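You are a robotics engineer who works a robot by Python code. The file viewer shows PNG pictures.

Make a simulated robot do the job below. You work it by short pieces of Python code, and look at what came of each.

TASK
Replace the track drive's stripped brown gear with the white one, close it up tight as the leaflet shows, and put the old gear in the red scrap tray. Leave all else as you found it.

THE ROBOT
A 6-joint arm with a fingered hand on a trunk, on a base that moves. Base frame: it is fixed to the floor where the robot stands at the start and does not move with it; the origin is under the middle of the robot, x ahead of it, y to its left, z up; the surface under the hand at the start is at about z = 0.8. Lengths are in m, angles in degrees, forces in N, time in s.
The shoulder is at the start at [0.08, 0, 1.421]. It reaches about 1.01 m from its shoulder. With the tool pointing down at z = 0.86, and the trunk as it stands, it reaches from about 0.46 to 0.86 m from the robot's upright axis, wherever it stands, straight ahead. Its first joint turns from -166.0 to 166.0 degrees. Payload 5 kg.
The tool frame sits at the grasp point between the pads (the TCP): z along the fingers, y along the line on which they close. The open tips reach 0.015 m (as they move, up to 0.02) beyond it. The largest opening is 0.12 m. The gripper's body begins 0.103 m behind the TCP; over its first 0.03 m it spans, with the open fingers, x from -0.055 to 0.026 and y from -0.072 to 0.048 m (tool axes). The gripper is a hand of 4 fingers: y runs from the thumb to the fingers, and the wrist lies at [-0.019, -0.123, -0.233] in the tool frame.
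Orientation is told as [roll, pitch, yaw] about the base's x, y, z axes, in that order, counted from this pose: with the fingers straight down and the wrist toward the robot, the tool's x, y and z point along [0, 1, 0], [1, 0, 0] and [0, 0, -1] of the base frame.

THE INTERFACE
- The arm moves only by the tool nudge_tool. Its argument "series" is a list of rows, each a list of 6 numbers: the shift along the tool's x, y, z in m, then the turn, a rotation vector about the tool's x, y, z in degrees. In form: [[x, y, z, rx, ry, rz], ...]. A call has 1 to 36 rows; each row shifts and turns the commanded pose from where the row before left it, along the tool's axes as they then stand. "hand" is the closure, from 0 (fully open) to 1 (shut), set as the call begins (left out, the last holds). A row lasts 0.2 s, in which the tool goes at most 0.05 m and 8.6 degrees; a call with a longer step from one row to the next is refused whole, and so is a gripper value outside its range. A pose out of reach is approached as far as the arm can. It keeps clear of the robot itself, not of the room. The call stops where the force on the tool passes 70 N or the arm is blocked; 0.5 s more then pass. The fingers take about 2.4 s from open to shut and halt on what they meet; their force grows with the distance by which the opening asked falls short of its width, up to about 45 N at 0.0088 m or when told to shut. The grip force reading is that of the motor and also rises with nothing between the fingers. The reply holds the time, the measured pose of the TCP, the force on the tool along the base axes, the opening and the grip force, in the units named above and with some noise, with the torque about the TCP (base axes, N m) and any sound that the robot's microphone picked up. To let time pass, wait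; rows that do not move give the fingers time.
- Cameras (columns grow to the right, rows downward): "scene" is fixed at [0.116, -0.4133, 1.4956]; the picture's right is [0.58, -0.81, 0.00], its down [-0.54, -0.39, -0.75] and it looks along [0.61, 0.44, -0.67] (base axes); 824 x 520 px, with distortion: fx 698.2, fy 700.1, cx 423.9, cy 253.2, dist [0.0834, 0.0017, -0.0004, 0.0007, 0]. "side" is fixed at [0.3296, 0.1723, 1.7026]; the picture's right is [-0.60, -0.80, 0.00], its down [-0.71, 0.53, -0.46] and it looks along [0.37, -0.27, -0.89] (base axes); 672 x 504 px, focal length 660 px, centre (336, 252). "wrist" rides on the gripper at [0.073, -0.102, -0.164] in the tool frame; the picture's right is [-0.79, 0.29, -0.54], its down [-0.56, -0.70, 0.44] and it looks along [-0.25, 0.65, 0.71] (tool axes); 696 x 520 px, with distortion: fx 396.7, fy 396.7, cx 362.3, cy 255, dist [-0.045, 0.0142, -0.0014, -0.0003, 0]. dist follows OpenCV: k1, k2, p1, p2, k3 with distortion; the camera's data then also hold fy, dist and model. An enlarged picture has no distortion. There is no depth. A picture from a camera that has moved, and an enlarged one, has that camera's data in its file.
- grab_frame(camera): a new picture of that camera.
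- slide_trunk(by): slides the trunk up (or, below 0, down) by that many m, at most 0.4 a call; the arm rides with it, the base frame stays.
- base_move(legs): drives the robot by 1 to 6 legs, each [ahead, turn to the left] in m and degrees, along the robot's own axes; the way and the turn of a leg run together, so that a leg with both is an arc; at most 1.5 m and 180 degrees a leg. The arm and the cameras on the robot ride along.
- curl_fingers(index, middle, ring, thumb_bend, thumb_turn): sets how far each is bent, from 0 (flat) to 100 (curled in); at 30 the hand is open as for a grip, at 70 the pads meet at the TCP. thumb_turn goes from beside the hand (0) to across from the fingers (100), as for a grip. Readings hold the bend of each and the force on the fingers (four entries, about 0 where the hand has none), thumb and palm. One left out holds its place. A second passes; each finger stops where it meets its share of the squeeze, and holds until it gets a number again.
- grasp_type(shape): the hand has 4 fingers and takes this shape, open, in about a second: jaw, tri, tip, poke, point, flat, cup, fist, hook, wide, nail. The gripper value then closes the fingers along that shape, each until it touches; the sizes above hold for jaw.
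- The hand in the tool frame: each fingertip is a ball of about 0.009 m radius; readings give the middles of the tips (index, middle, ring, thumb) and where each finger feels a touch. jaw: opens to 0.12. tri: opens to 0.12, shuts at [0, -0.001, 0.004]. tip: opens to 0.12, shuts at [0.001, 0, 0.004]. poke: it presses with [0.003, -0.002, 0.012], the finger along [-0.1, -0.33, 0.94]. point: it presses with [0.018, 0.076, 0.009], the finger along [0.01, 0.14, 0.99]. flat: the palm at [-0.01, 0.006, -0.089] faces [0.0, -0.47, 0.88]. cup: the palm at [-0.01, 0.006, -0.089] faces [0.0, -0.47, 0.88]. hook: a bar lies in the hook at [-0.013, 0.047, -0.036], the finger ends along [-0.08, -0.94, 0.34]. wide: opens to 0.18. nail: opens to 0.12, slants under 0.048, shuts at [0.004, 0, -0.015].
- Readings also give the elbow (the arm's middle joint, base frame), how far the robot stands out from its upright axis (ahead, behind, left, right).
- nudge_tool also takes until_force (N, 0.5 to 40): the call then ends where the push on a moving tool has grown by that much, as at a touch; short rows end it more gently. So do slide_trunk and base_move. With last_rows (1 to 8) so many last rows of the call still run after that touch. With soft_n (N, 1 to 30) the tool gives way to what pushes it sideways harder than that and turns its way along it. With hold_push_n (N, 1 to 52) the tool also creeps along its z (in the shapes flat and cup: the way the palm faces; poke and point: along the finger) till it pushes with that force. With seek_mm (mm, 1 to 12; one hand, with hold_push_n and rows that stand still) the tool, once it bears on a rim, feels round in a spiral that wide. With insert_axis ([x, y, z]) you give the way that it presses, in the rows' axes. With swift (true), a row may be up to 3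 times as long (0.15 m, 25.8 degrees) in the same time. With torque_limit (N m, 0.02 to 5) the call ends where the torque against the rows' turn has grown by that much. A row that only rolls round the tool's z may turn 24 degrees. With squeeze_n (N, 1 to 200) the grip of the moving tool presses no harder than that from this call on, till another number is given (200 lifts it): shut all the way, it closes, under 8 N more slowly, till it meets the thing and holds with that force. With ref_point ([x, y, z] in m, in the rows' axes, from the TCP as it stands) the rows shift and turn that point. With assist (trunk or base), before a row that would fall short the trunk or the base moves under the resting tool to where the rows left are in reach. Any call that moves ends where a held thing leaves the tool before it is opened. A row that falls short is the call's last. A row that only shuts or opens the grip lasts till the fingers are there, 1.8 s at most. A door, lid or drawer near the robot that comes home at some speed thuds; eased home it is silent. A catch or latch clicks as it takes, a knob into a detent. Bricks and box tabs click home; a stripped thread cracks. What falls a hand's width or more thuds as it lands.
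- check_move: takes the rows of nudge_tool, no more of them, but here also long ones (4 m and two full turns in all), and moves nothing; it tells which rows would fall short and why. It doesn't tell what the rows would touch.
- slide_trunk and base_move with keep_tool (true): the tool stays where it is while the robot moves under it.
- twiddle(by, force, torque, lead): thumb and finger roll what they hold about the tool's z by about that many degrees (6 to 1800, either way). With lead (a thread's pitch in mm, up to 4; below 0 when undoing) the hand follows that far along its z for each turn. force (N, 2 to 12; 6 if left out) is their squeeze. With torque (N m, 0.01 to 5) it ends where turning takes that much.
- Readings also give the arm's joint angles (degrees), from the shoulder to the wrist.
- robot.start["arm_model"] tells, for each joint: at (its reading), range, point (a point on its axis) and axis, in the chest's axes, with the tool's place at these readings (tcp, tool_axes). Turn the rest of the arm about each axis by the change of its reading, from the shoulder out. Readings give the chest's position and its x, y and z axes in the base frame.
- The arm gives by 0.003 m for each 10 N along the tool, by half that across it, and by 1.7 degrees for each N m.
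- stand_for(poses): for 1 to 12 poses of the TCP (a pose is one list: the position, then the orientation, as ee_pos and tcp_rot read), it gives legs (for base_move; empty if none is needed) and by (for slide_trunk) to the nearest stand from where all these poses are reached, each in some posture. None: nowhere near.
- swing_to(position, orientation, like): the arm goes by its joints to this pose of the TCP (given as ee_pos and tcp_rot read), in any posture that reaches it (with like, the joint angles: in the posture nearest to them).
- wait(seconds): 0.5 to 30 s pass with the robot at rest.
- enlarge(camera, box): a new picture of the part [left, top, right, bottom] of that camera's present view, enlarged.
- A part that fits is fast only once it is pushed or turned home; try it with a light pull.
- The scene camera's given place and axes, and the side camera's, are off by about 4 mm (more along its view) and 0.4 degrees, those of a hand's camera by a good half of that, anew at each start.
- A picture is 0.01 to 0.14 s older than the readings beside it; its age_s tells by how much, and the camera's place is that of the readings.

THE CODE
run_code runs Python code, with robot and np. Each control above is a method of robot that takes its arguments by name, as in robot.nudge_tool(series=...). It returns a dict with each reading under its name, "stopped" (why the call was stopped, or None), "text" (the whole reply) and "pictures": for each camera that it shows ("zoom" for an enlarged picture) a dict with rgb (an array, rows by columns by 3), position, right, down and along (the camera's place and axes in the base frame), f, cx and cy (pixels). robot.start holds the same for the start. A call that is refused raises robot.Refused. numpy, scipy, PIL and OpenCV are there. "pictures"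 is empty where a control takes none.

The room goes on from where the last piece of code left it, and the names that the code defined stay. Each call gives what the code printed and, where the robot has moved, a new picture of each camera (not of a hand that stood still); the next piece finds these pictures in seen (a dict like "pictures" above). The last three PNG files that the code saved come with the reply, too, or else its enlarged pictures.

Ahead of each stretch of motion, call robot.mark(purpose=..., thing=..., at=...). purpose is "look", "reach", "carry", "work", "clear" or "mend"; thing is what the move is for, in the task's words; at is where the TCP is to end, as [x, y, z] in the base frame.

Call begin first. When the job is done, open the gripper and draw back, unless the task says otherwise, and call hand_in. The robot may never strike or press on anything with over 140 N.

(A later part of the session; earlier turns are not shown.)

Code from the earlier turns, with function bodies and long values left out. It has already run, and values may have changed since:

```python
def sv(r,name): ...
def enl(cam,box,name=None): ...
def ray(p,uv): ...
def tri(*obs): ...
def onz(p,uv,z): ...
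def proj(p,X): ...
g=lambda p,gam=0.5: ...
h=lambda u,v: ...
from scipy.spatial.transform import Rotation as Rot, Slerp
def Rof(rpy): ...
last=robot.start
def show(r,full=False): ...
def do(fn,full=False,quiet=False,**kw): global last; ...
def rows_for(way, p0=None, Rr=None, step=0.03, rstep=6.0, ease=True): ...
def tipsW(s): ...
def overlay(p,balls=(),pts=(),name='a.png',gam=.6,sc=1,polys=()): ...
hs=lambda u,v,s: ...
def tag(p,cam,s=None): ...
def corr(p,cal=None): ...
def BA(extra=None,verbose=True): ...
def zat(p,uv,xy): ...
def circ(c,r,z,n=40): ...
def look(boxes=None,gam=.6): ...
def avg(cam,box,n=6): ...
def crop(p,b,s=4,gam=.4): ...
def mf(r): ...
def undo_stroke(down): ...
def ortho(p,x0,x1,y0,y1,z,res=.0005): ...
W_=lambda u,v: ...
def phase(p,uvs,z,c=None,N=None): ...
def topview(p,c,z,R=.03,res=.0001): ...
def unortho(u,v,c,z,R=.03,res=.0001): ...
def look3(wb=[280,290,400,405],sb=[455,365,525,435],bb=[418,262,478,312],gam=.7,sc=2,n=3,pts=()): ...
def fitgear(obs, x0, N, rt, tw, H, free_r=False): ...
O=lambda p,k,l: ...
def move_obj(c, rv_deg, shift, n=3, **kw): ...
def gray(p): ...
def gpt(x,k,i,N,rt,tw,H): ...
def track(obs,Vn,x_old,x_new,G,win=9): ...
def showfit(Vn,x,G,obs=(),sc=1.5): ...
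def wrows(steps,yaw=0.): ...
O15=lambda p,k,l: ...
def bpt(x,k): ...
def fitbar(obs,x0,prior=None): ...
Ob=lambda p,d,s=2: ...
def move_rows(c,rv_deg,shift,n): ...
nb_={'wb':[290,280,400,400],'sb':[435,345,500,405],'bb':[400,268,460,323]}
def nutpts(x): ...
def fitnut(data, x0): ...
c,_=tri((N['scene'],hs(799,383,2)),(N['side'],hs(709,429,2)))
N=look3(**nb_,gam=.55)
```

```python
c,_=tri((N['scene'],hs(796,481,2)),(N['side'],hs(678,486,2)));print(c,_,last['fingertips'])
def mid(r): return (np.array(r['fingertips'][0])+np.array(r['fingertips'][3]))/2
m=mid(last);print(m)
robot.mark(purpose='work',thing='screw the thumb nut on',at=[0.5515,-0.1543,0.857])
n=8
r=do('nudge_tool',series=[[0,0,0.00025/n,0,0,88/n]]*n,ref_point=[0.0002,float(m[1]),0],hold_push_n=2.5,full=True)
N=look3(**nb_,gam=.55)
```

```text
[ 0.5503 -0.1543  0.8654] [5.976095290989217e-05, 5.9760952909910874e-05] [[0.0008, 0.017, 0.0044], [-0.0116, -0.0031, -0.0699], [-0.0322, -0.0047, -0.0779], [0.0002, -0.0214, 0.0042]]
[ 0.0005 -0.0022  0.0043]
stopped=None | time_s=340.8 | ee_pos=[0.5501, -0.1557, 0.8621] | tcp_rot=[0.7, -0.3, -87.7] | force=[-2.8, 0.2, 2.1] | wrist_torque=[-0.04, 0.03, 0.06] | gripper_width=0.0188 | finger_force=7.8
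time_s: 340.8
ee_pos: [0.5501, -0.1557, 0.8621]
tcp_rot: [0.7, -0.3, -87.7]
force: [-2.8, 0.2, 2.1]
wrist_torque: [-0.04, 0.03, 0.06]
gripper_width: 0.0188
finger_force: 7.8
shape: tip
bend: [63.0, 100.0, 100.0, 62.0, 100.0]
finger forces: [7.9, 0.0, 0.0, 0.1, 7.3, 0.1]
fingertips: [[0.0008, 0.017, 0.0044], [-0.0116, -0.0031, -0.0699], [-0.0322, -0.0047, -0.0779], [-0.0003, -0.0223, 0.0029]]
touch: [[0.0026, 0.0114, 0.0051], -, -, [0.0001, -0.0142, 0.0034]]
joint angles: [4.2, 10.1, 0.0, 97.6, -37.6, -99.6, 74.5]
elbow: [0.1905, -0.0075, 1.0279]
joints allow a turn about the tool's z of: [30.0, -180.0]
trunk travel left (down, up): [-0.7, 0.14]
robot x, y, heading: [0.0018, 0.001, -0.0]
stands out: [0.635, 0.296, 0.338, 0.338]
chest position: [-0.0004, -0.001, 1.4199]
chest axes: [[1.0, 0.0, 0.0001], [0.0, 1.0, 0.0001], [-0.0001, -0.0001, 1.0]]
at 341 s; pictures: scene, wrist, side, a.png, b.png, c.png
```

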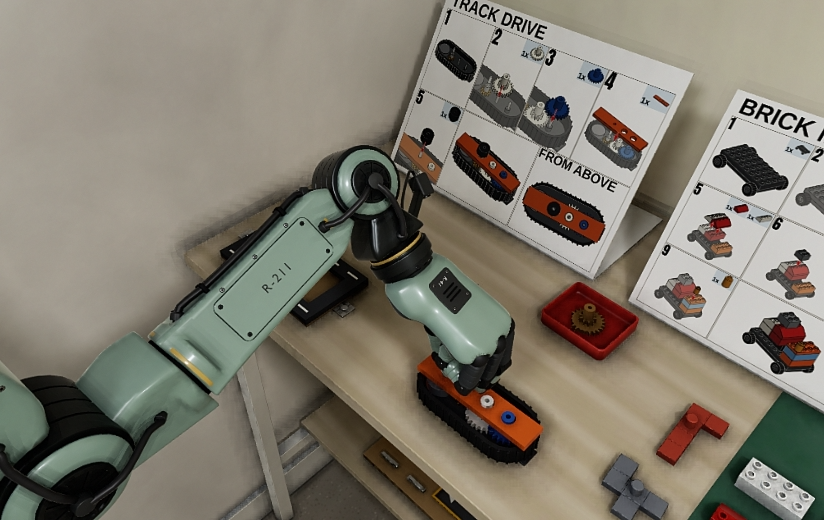

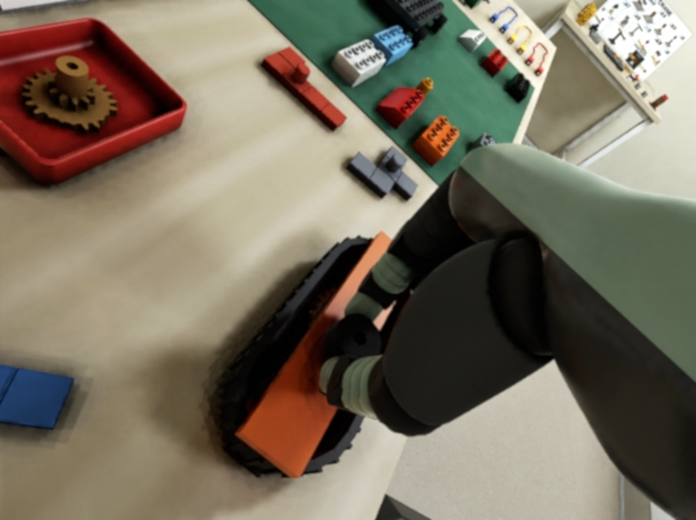

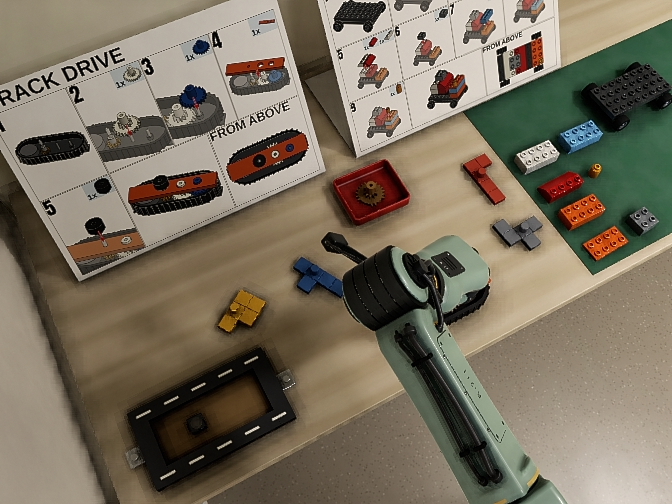

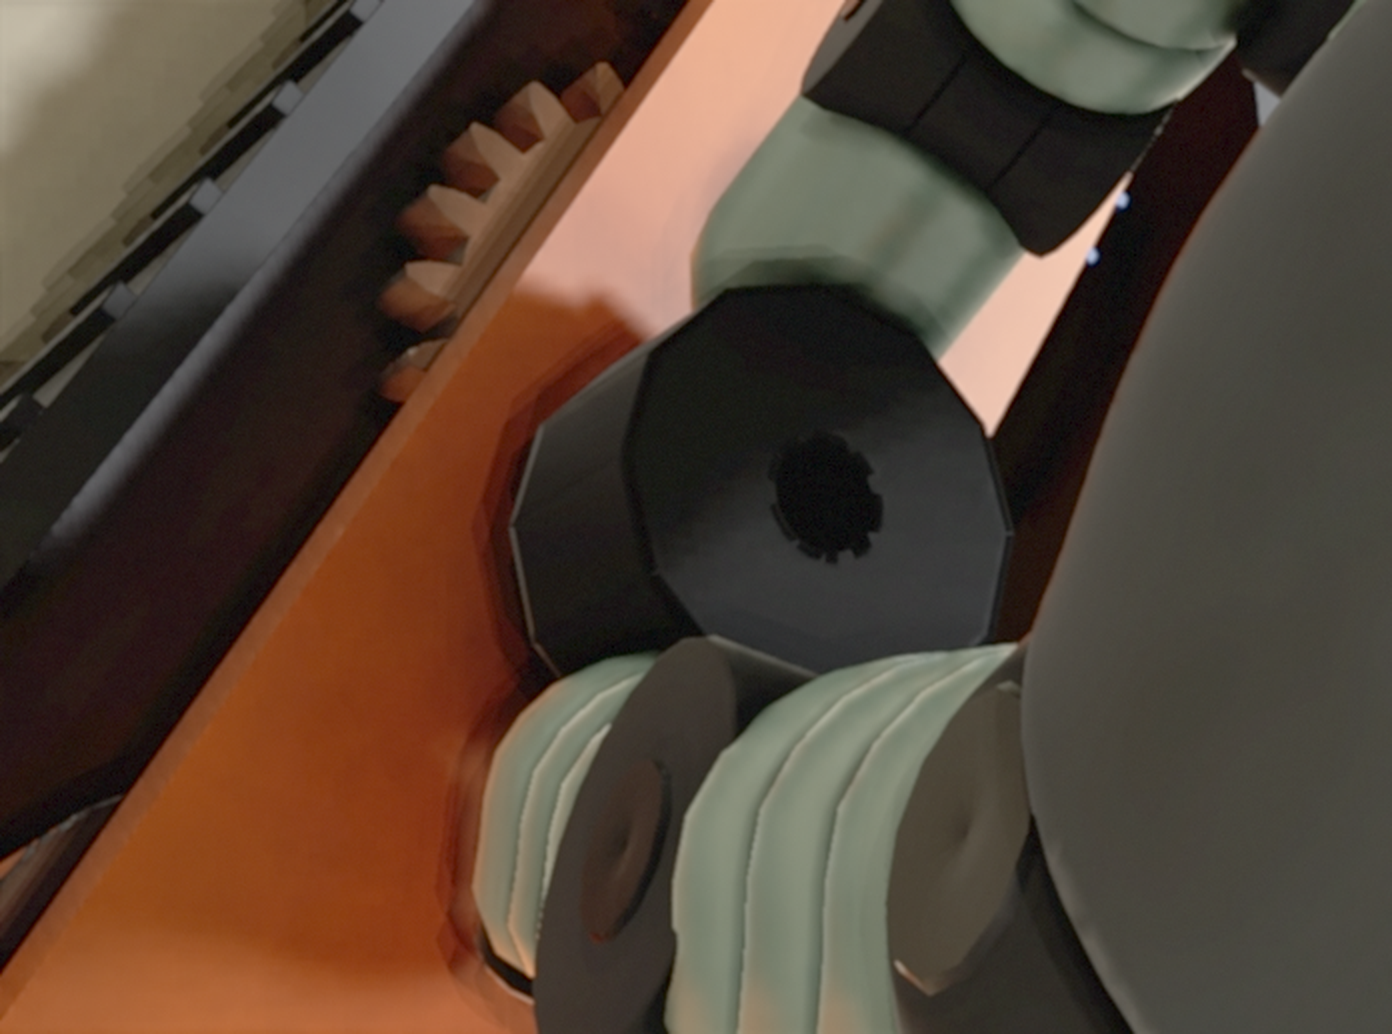

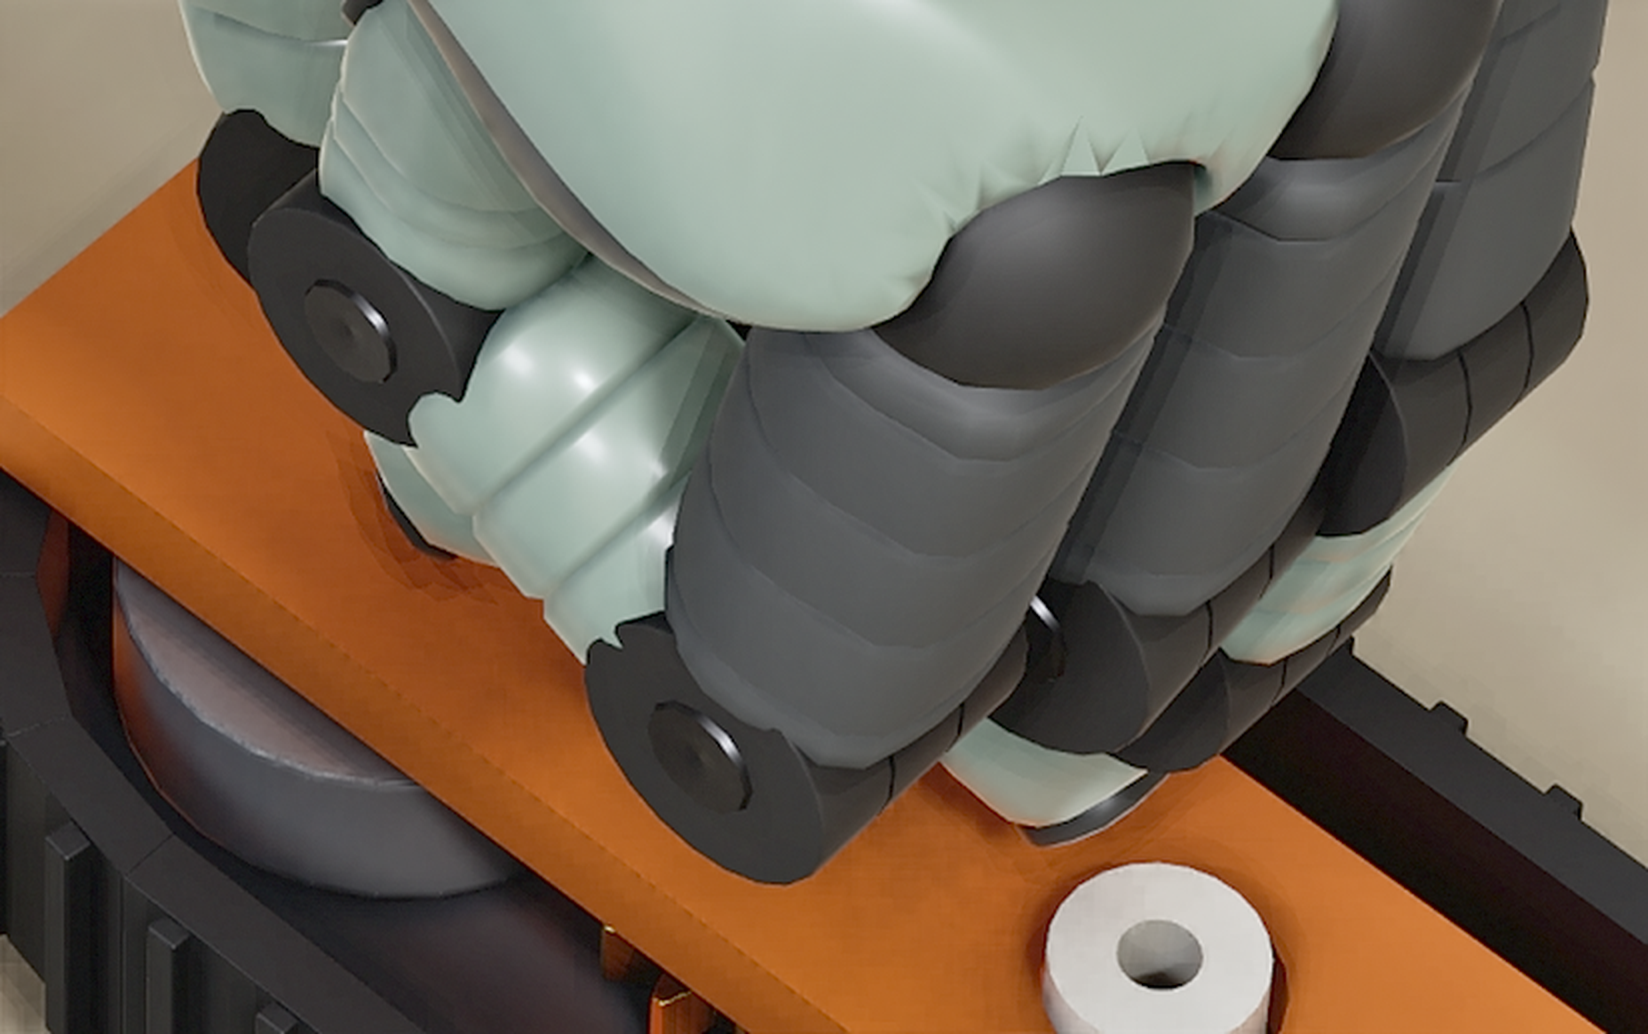

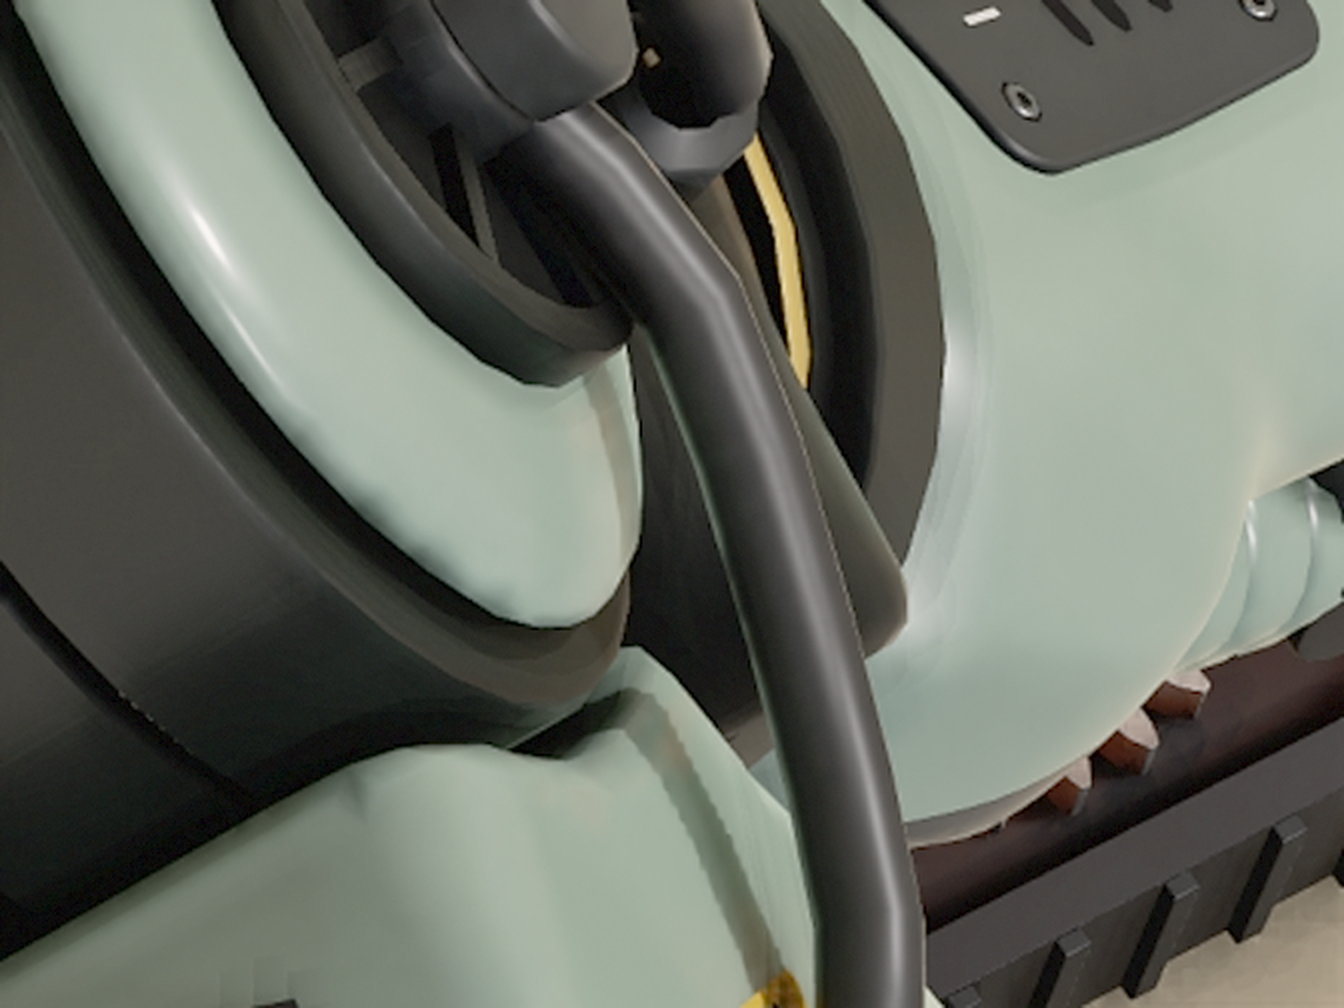

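```python
AX=np.array([0.5513,-0.1544])
def back(z=0.8612,yaw=62.3):
    # open a little and swing back round the nut, centring the hand on its axis
    p=np.array(last['ee_pos']);Rc=Rof(last['tcp_rot']);Rq=Rof([0,0,yaw])
    rv=Rot.from_matrix(Rc.T@Rq).as_rotvec(degrees=True)
    n=int(np.ceil(abs(rv[2])/19));d=np.r_[AX,z]-p
    rows=[[0.]*6]
    # tilt part first (small), the roll about z in the rest
    Rz=Rot.from_rotvec([0,0,rv[2]],degrees=True).as_matrix();tl=Rot.from_matrix(Rc.T@Rq@Rz.T).as_rotvec(degrees=True)
    rows=[[0,0,0]+[float(v) for v in tl]];Rk=Rc@Rot.from_rotvec(tl,degrees=True).as_matrix()
    for i in range(n):
        rows.append([float(v) for v in Rk.T@d/n]+[0,0,float(rv[2]/n)]);Rk=Rk@Rot.from_rotvec([0,0,rv[2]/n],degrees=True).as_matrix()
    return do('nudge_tool',series=rows,hand=0.71,quiet=True)
def stroke(deg=150,n=10,tl=0.13,push=None,sq=8,z=0.8612):
    r0=back(z);r=do('nudge_tool',series=[[0]*6],hand=1,squeeze_n=sq,quiet=True);m=mid(r);y0=r['tcp_rot'][2]
    kw={'hold_push_n':push} if push else {}
    r=do('nudge_tool',series=[[0,0,0.001*deg/360/n,0,0,deg/n]]*n,ref_point=[float(m[0]),float(m[1]),0],torque_limit=tl,quiet=True,**kw)
    print('t',r['time_s'],'back',r0['ee_pos'],r0['tcp_rot'],'mid',np.round(m[:2],4),'| end',r['ee_pos'],r['tcp_rot'],'turned',round(y0-r['tcp_rot'][2],1),'F',r['force'],'T',r['wrist_torque'],'w',r['gripper_width'],r['stopped'],r.get('sound'))
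    return r
r=stroke(push=2,z=0.862)
if not r['stopped']:
    r=stroke(z=0.8615)
    r=do('nudge_tool',series=[[0,0,-0.0012,0,0,0]]*2+[[0]*6]*3);print(mf(r))
N=look3(**nb_,gam=.55)
```

```text
t 347.9 back [0.5515, -0.1543, 0.8601] [-0.1, 0.2, 62.6] mid [ 0.0007 -0.0007] | end [0.5513, -0.1553, 0.858] [-0.1, -0.1, -88.1] turned 150.4 F [-2.9, 2.6, 1.5] T [-0.01, 0.04, -0.01] w 0.0211 None None
t 354.1 back [0.5519, -0.1562, 0.8607] [-0.1, -0.2, 62.7] mid [ 0.0004 -0.0015] | end [0.5489, -0.1566, 0.86] [-0.2, -0.1, -87.3] turned 149.8 F [-0.8, 4.2, 0.3] T [0.0, 0.05, 0.0] w 0.0216 None None
stopped=None | time_s=355.1 | ee_pos=[0.5495, -0.1571, 0.8623] | tcp_rot=[-0.1, 0.0, -87.4] | force=[-2.3, 2.8, -1.7] | wrist_torque=[-0.03, 0.01, 0.03] | gripper_width=0.0215 | finger_force=8.1
[-1.23  3.03 -2.22]
at 355 s; pictures: scene, wrist, side, a.png, b.png, c.png
```

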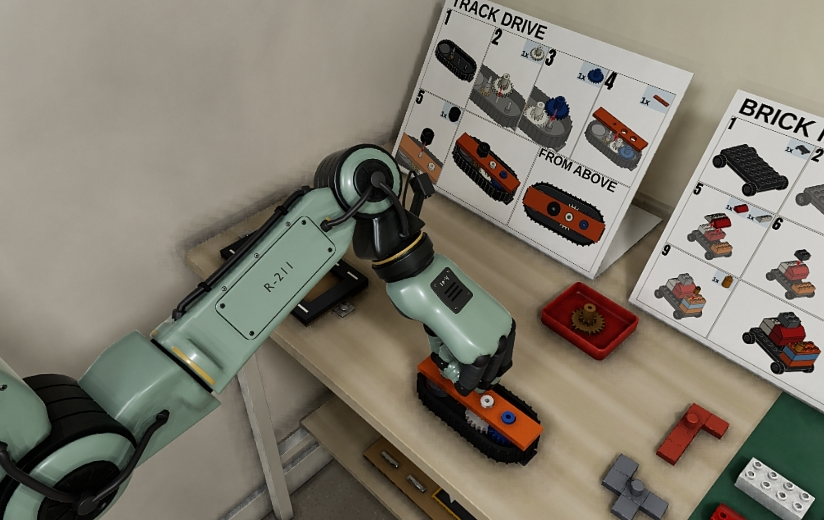

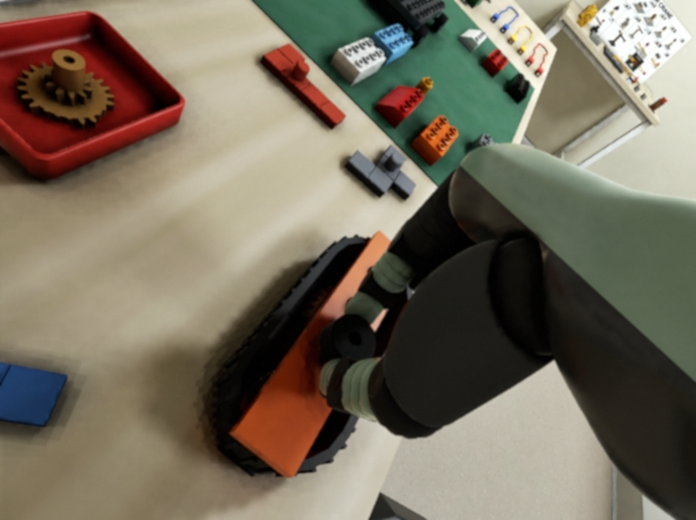

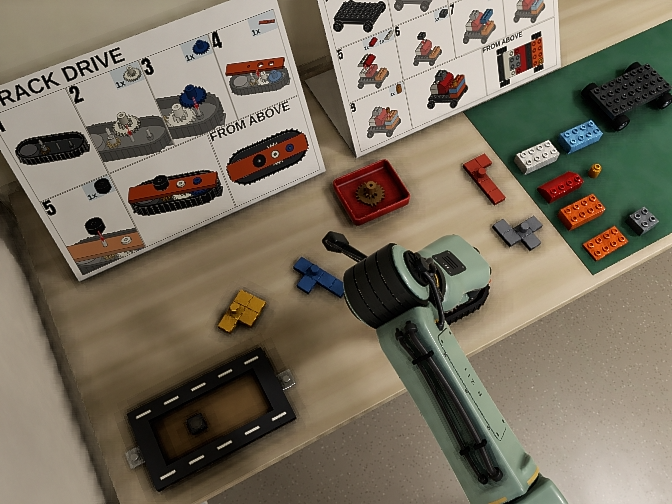

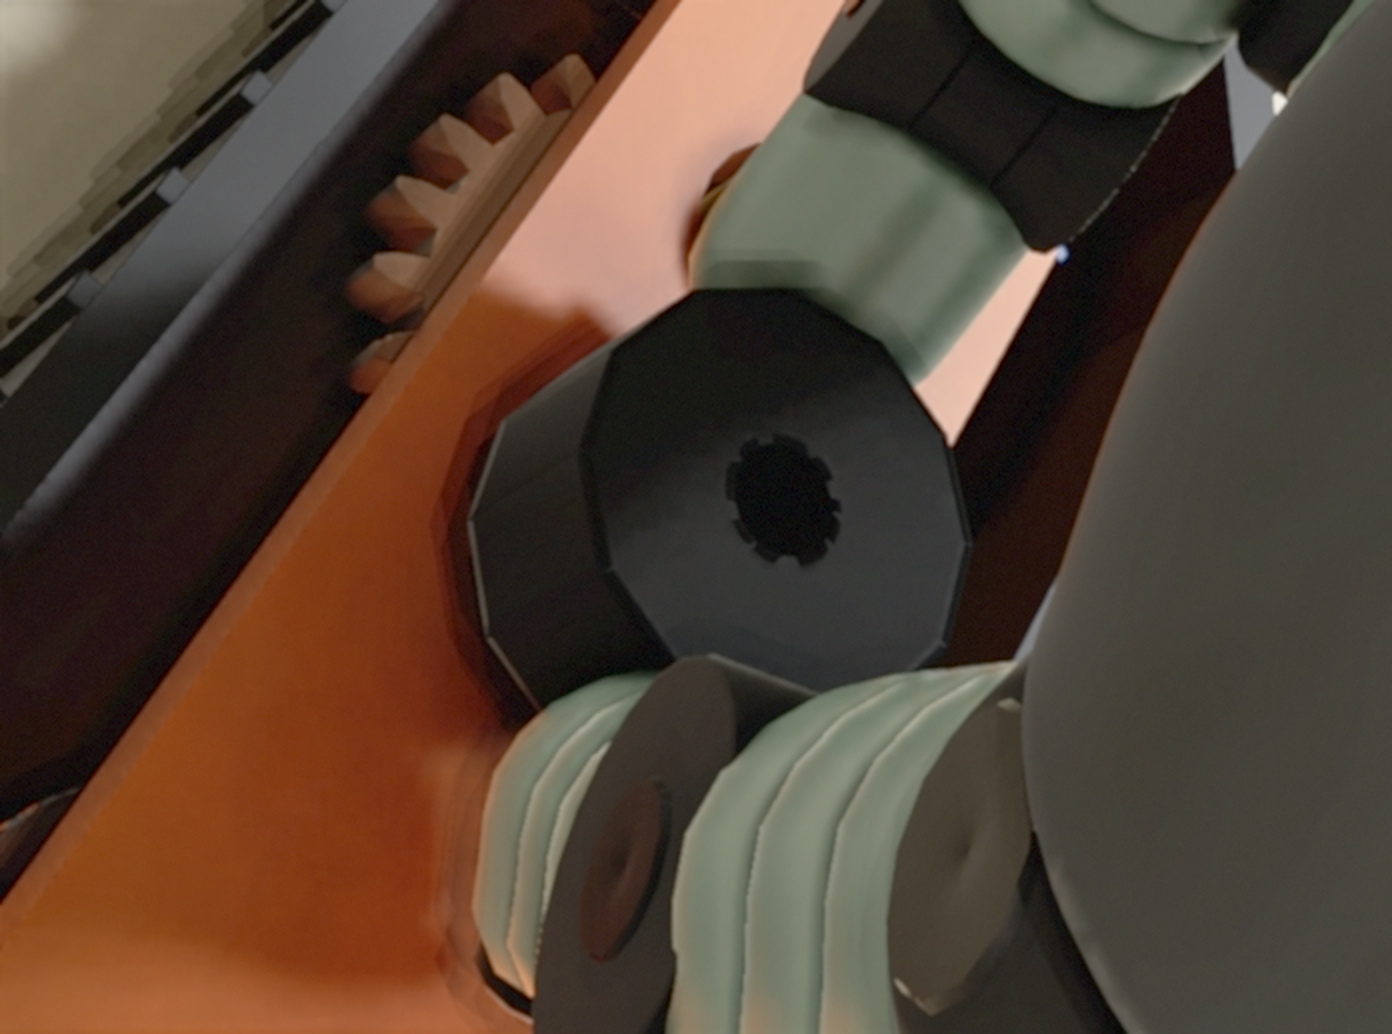

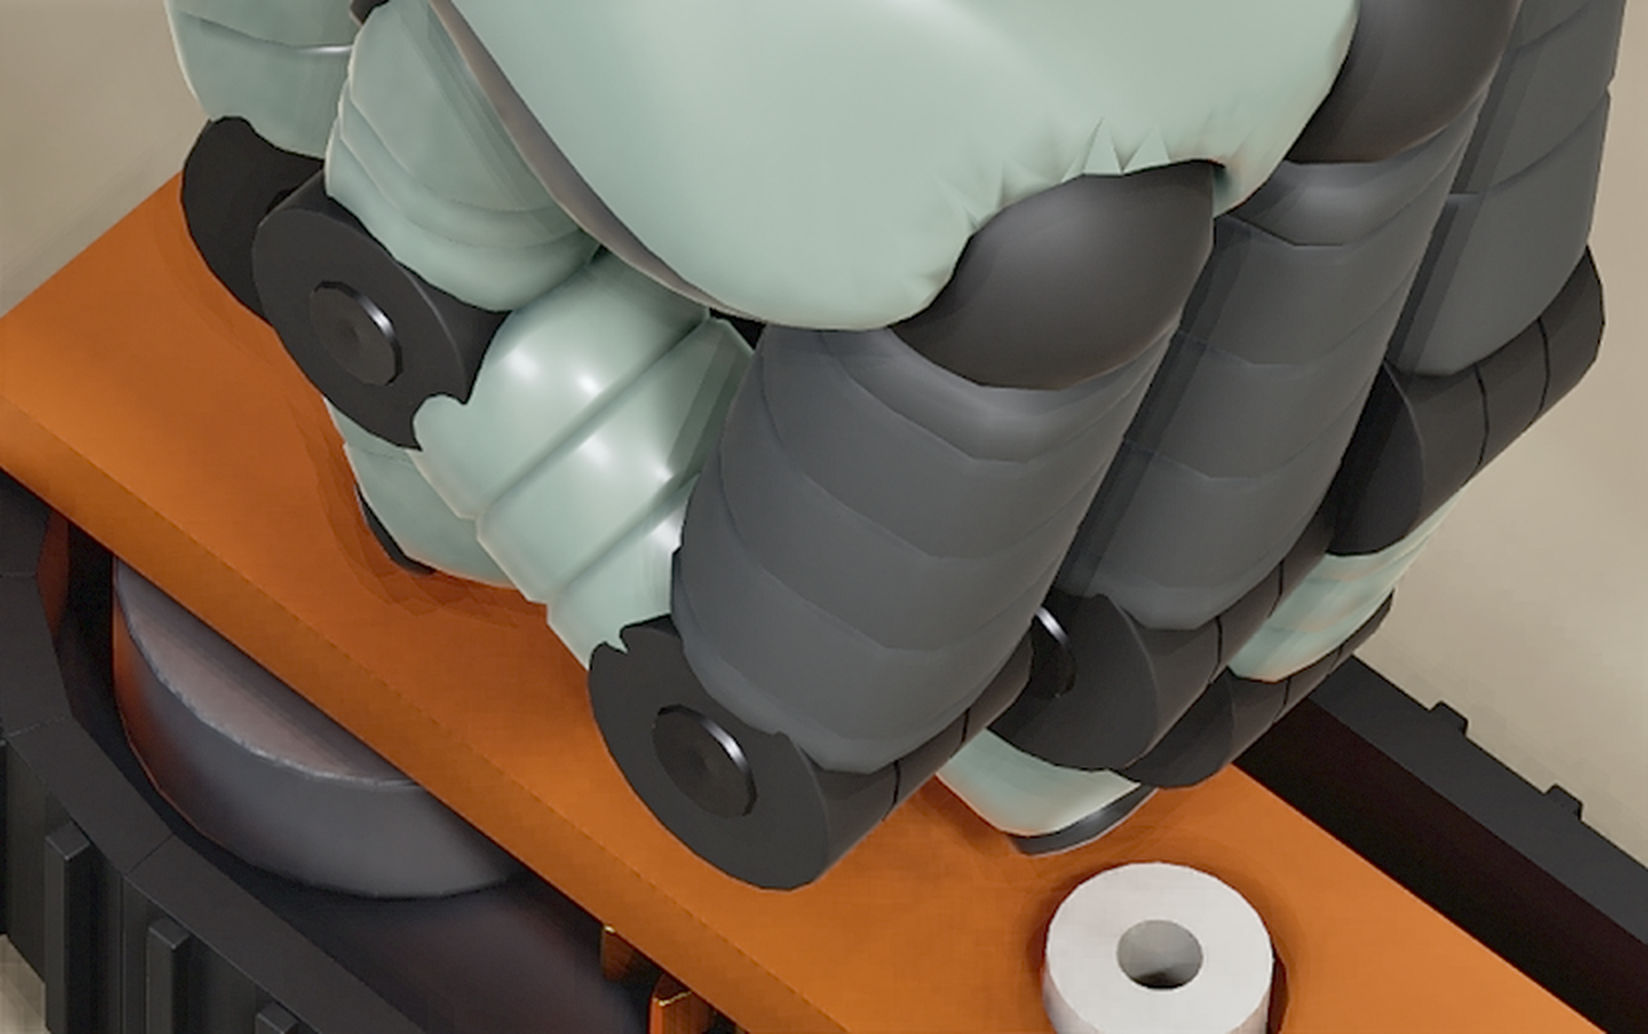

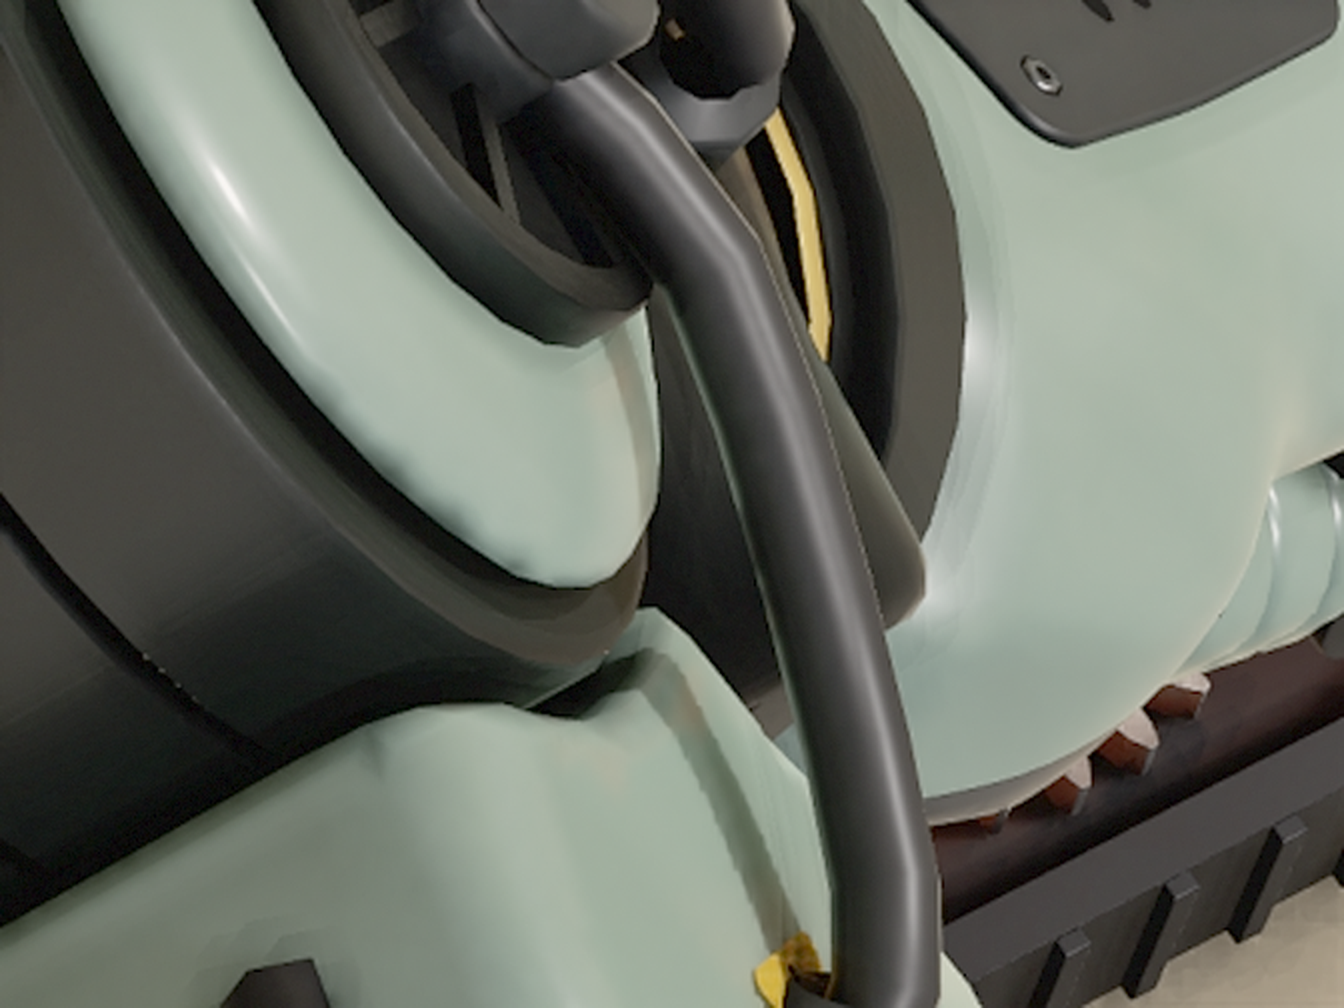

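```python
def back2(d=(0,0,0),deg=150):
    Rk=Rof(last['tcp_rot']);n=8;rows=[];d=np.array(d,float)
    for i in range(n):
        rows.append([float(v) for v in Rk.T@d/n]+[0,0,-deg/n]);Rk=Rk@Rot.from_rotvec([0,0,-deg/n],degrees=True).as_matrix()
    r=do('nudge_tool',series=[[0.]*6]+rows,hand=0.71,quiet=True);print('  back',r['ee_pos'],r['tcp_rot'],r['force'],r['stopped']);return r
def fwd(deg=150,n=10,tl=0.13,sq=8):
    r=do('nudge_tool',series=[[0]*6],hand=1,squeeze_n=sq,quiet=True);m=mid(r);y0=r['tcp_rot'][2]
    r=do('nudge_tool',series=[[0,0,0.001*deg/360/n,0,0,deg/n]]*n,torque_limit=tl,quiet=True)
    print('t',r['time_s'],'mid',np.round(m[:2],4),'| end',r['ee_pos'],r['tcp_rot'],'turned',round(y0-r['tcp_rot'][2],1),'F',r['force'],'T',r['wrist_torque'],'w',r['gripper_width'],r['stopped'],r.get('sound'))
    return r
back2((0.0018,0.003,-0.0013));r=fwd()
if not r['stopped']:
    back2((0,0,0.0004));r=fwd()
if not r['stopped']:
    back2((0,0,0.0004))
N=look3(**nb_,gam=.55)
```

```text
back [0.5529, -0.1557, 0.8615] [0.0, -0.3, 62.9] [-0.5, 0.2, 0.0] None
t 362.9 mid [ 0.0007 -0.0003] | end [0.5507, -0.1556, 0.8627] [-0.1, 0.0, -87.3] turned 150.0 F [-1.6, -0.5, -0.3] T [0.01, 0.01, 0.03] w 0.0191 None None
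  back [0.5525, -0.155, 0.8608] [0.1, -0.3, 62.5] [0.0, -0.5, 0.7] None
t 371.8 mid [ 0.0004 -0.0018] | end [0.5501, -0.1547, 0.862] [0.1, 0.1, -87.3] turned 149.7 F [-1.1, -0.3, -3.6] T [-0.03, -0.02, 0.02] w 0.0198 None None
  back [0.5509, -0.1545, 0.8628] [0.1, -0.3, 62.8] [-0.3, -0.1, 0.5] None
at 375 s; pictures: scene, wrist, side, a.png, b.png, c.png
```

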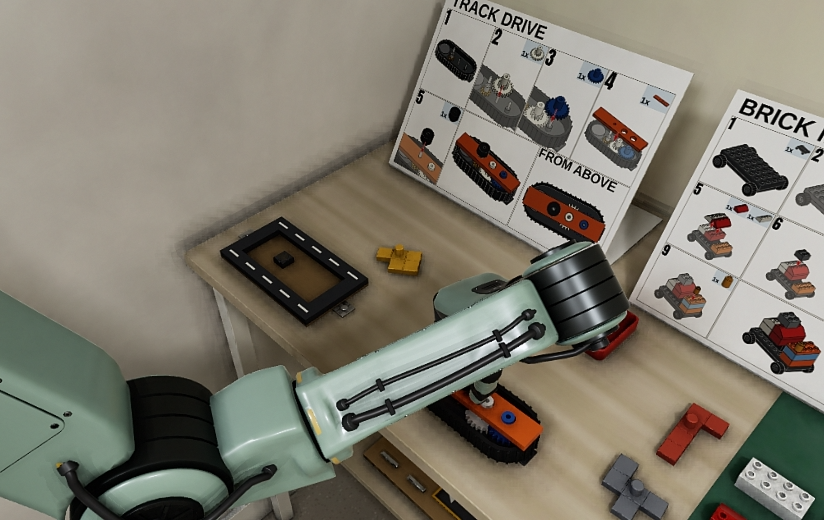

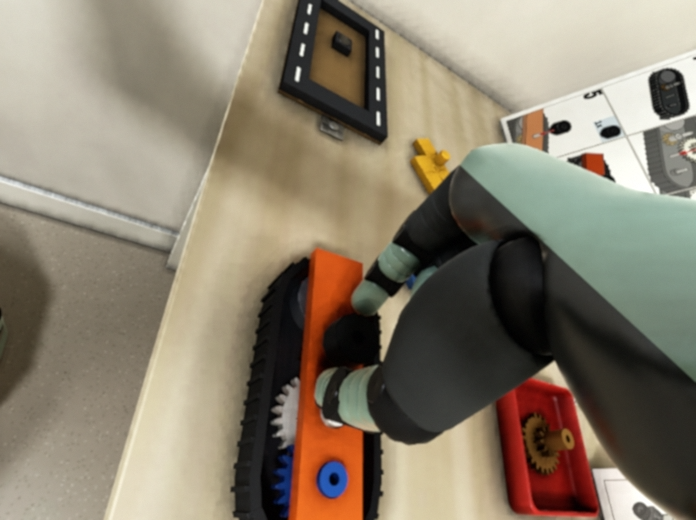

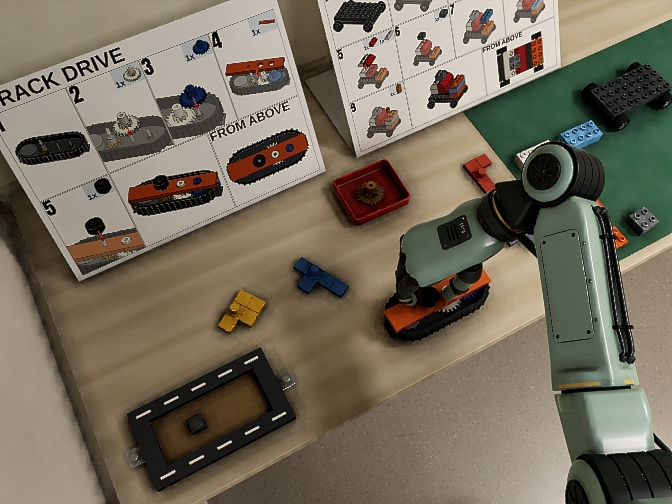

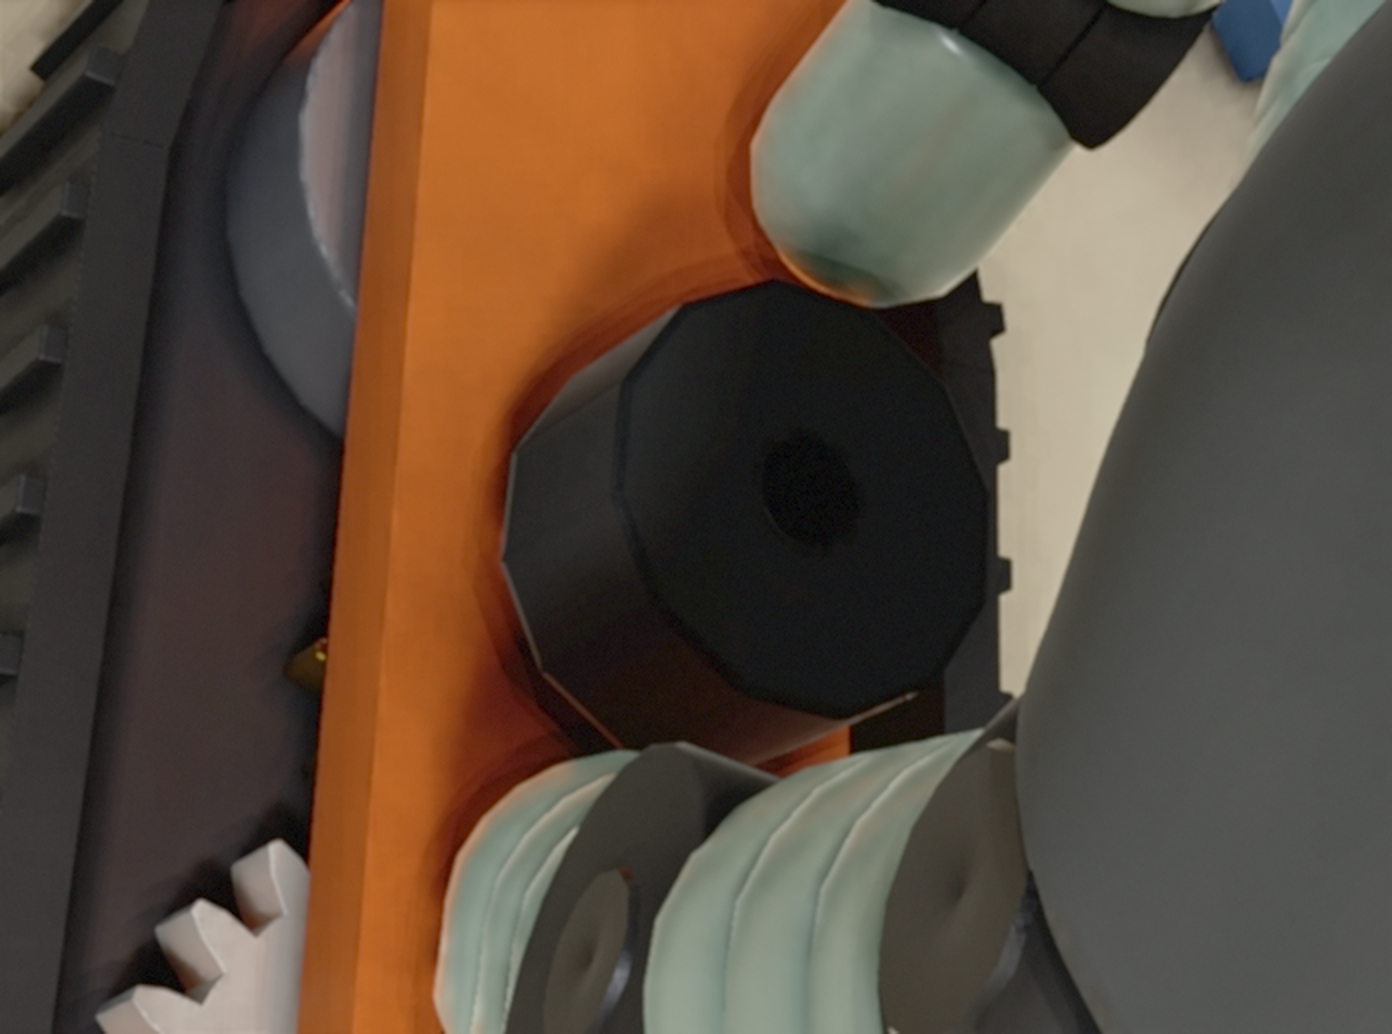

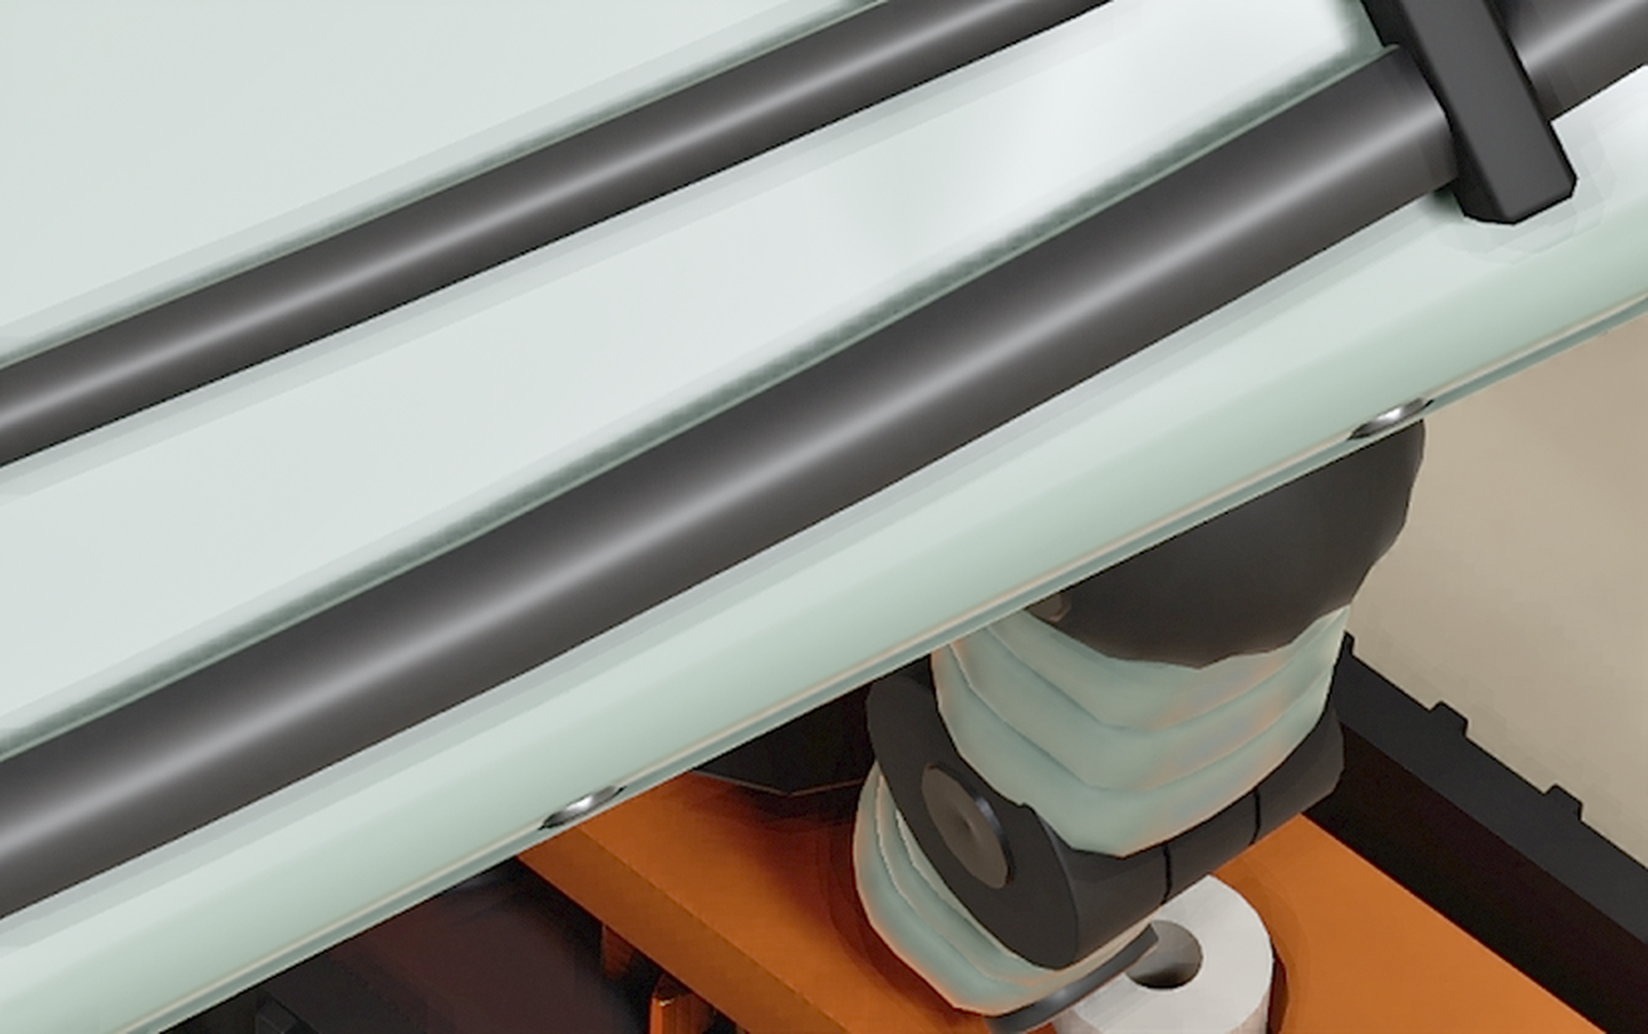

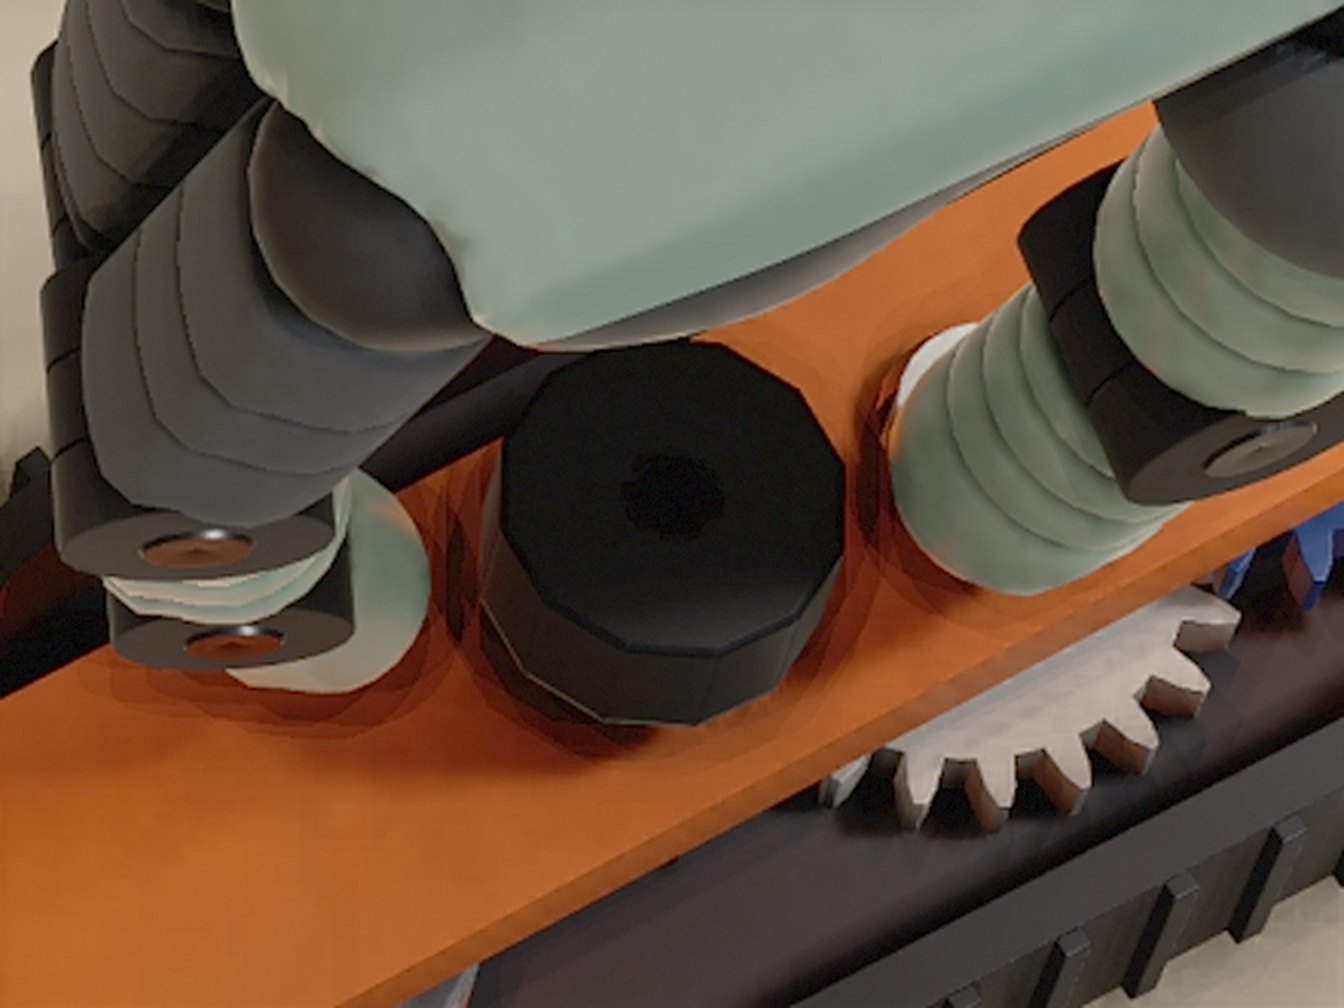

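```python
print(zat(N['side'],hs(673,496,2),(0.5503,-0.1543)))
for i in range(4):
    r=fwd()
    if r['stopped']: break
    back2((0,0,0.0002))
N=look3(**nb_,gam=.55)
```

```text
[ 0.5504 -0.1543  0.8632]
t 380.0 mid [ 0.0012 -0.0016] | end [0.5518, -0.1559, 0.8629] [-0.3, 0.2, -87.3] turned 150.0 F [-1.8, -0.9, 2.0] T [-0.02, 0.0, 0.0] w 0.0195 None None
  back [0.5509, -0.1541, 0.8608] [0.0, -0.4, 62.8] [0.2, 0.1, 0.2] None
t 387.5 mid [ 0.0012 -0.    ] | end [0.5509, -0.1556, 0.8626] [0.3, 0.0, -87.4] turned 149.9 F [-1.6, 0.9, 0.3] T [-0.04, 0.01, 0.0] w 0.0217 None None
  back [0.5513, -0.1531, 0.8626] [-0.1, -0.5, 62.8] [0.3, 0.2, -0.5] None
t 395.3 mid [ 0.0014 -0.0015] | end [0.5517, -0.1546, 0.8609] [0.0, 0.0, -87.3] turned 149.9 F [-0.4, -3.3, 0.2] T [-0.05, -0.01, 0.02] w 0.0183 None None
  back [0.5533, -0.1548, 0.862] [0.2, -0.3, 62.8] [-0.2, 1.0, 0.6] None
t 402.7 mid [ 0.0012 -0.0008] | end [0.5506, -0.1557, 0.8612] [-0.2, 0.2, -87.3] turned 150.3 F [-1.8, -0.1, -0.5] T [0.02, -0.02, 0.03] w 0.0243 None None
  back [0.5527, -0.1551, 0.8615] [0.0, 0.0, 62.8] [-0.9, -0.8, -0.3] None
at 406 s; pictures: scene, wrist, side, a.png, b.png, c.png
```

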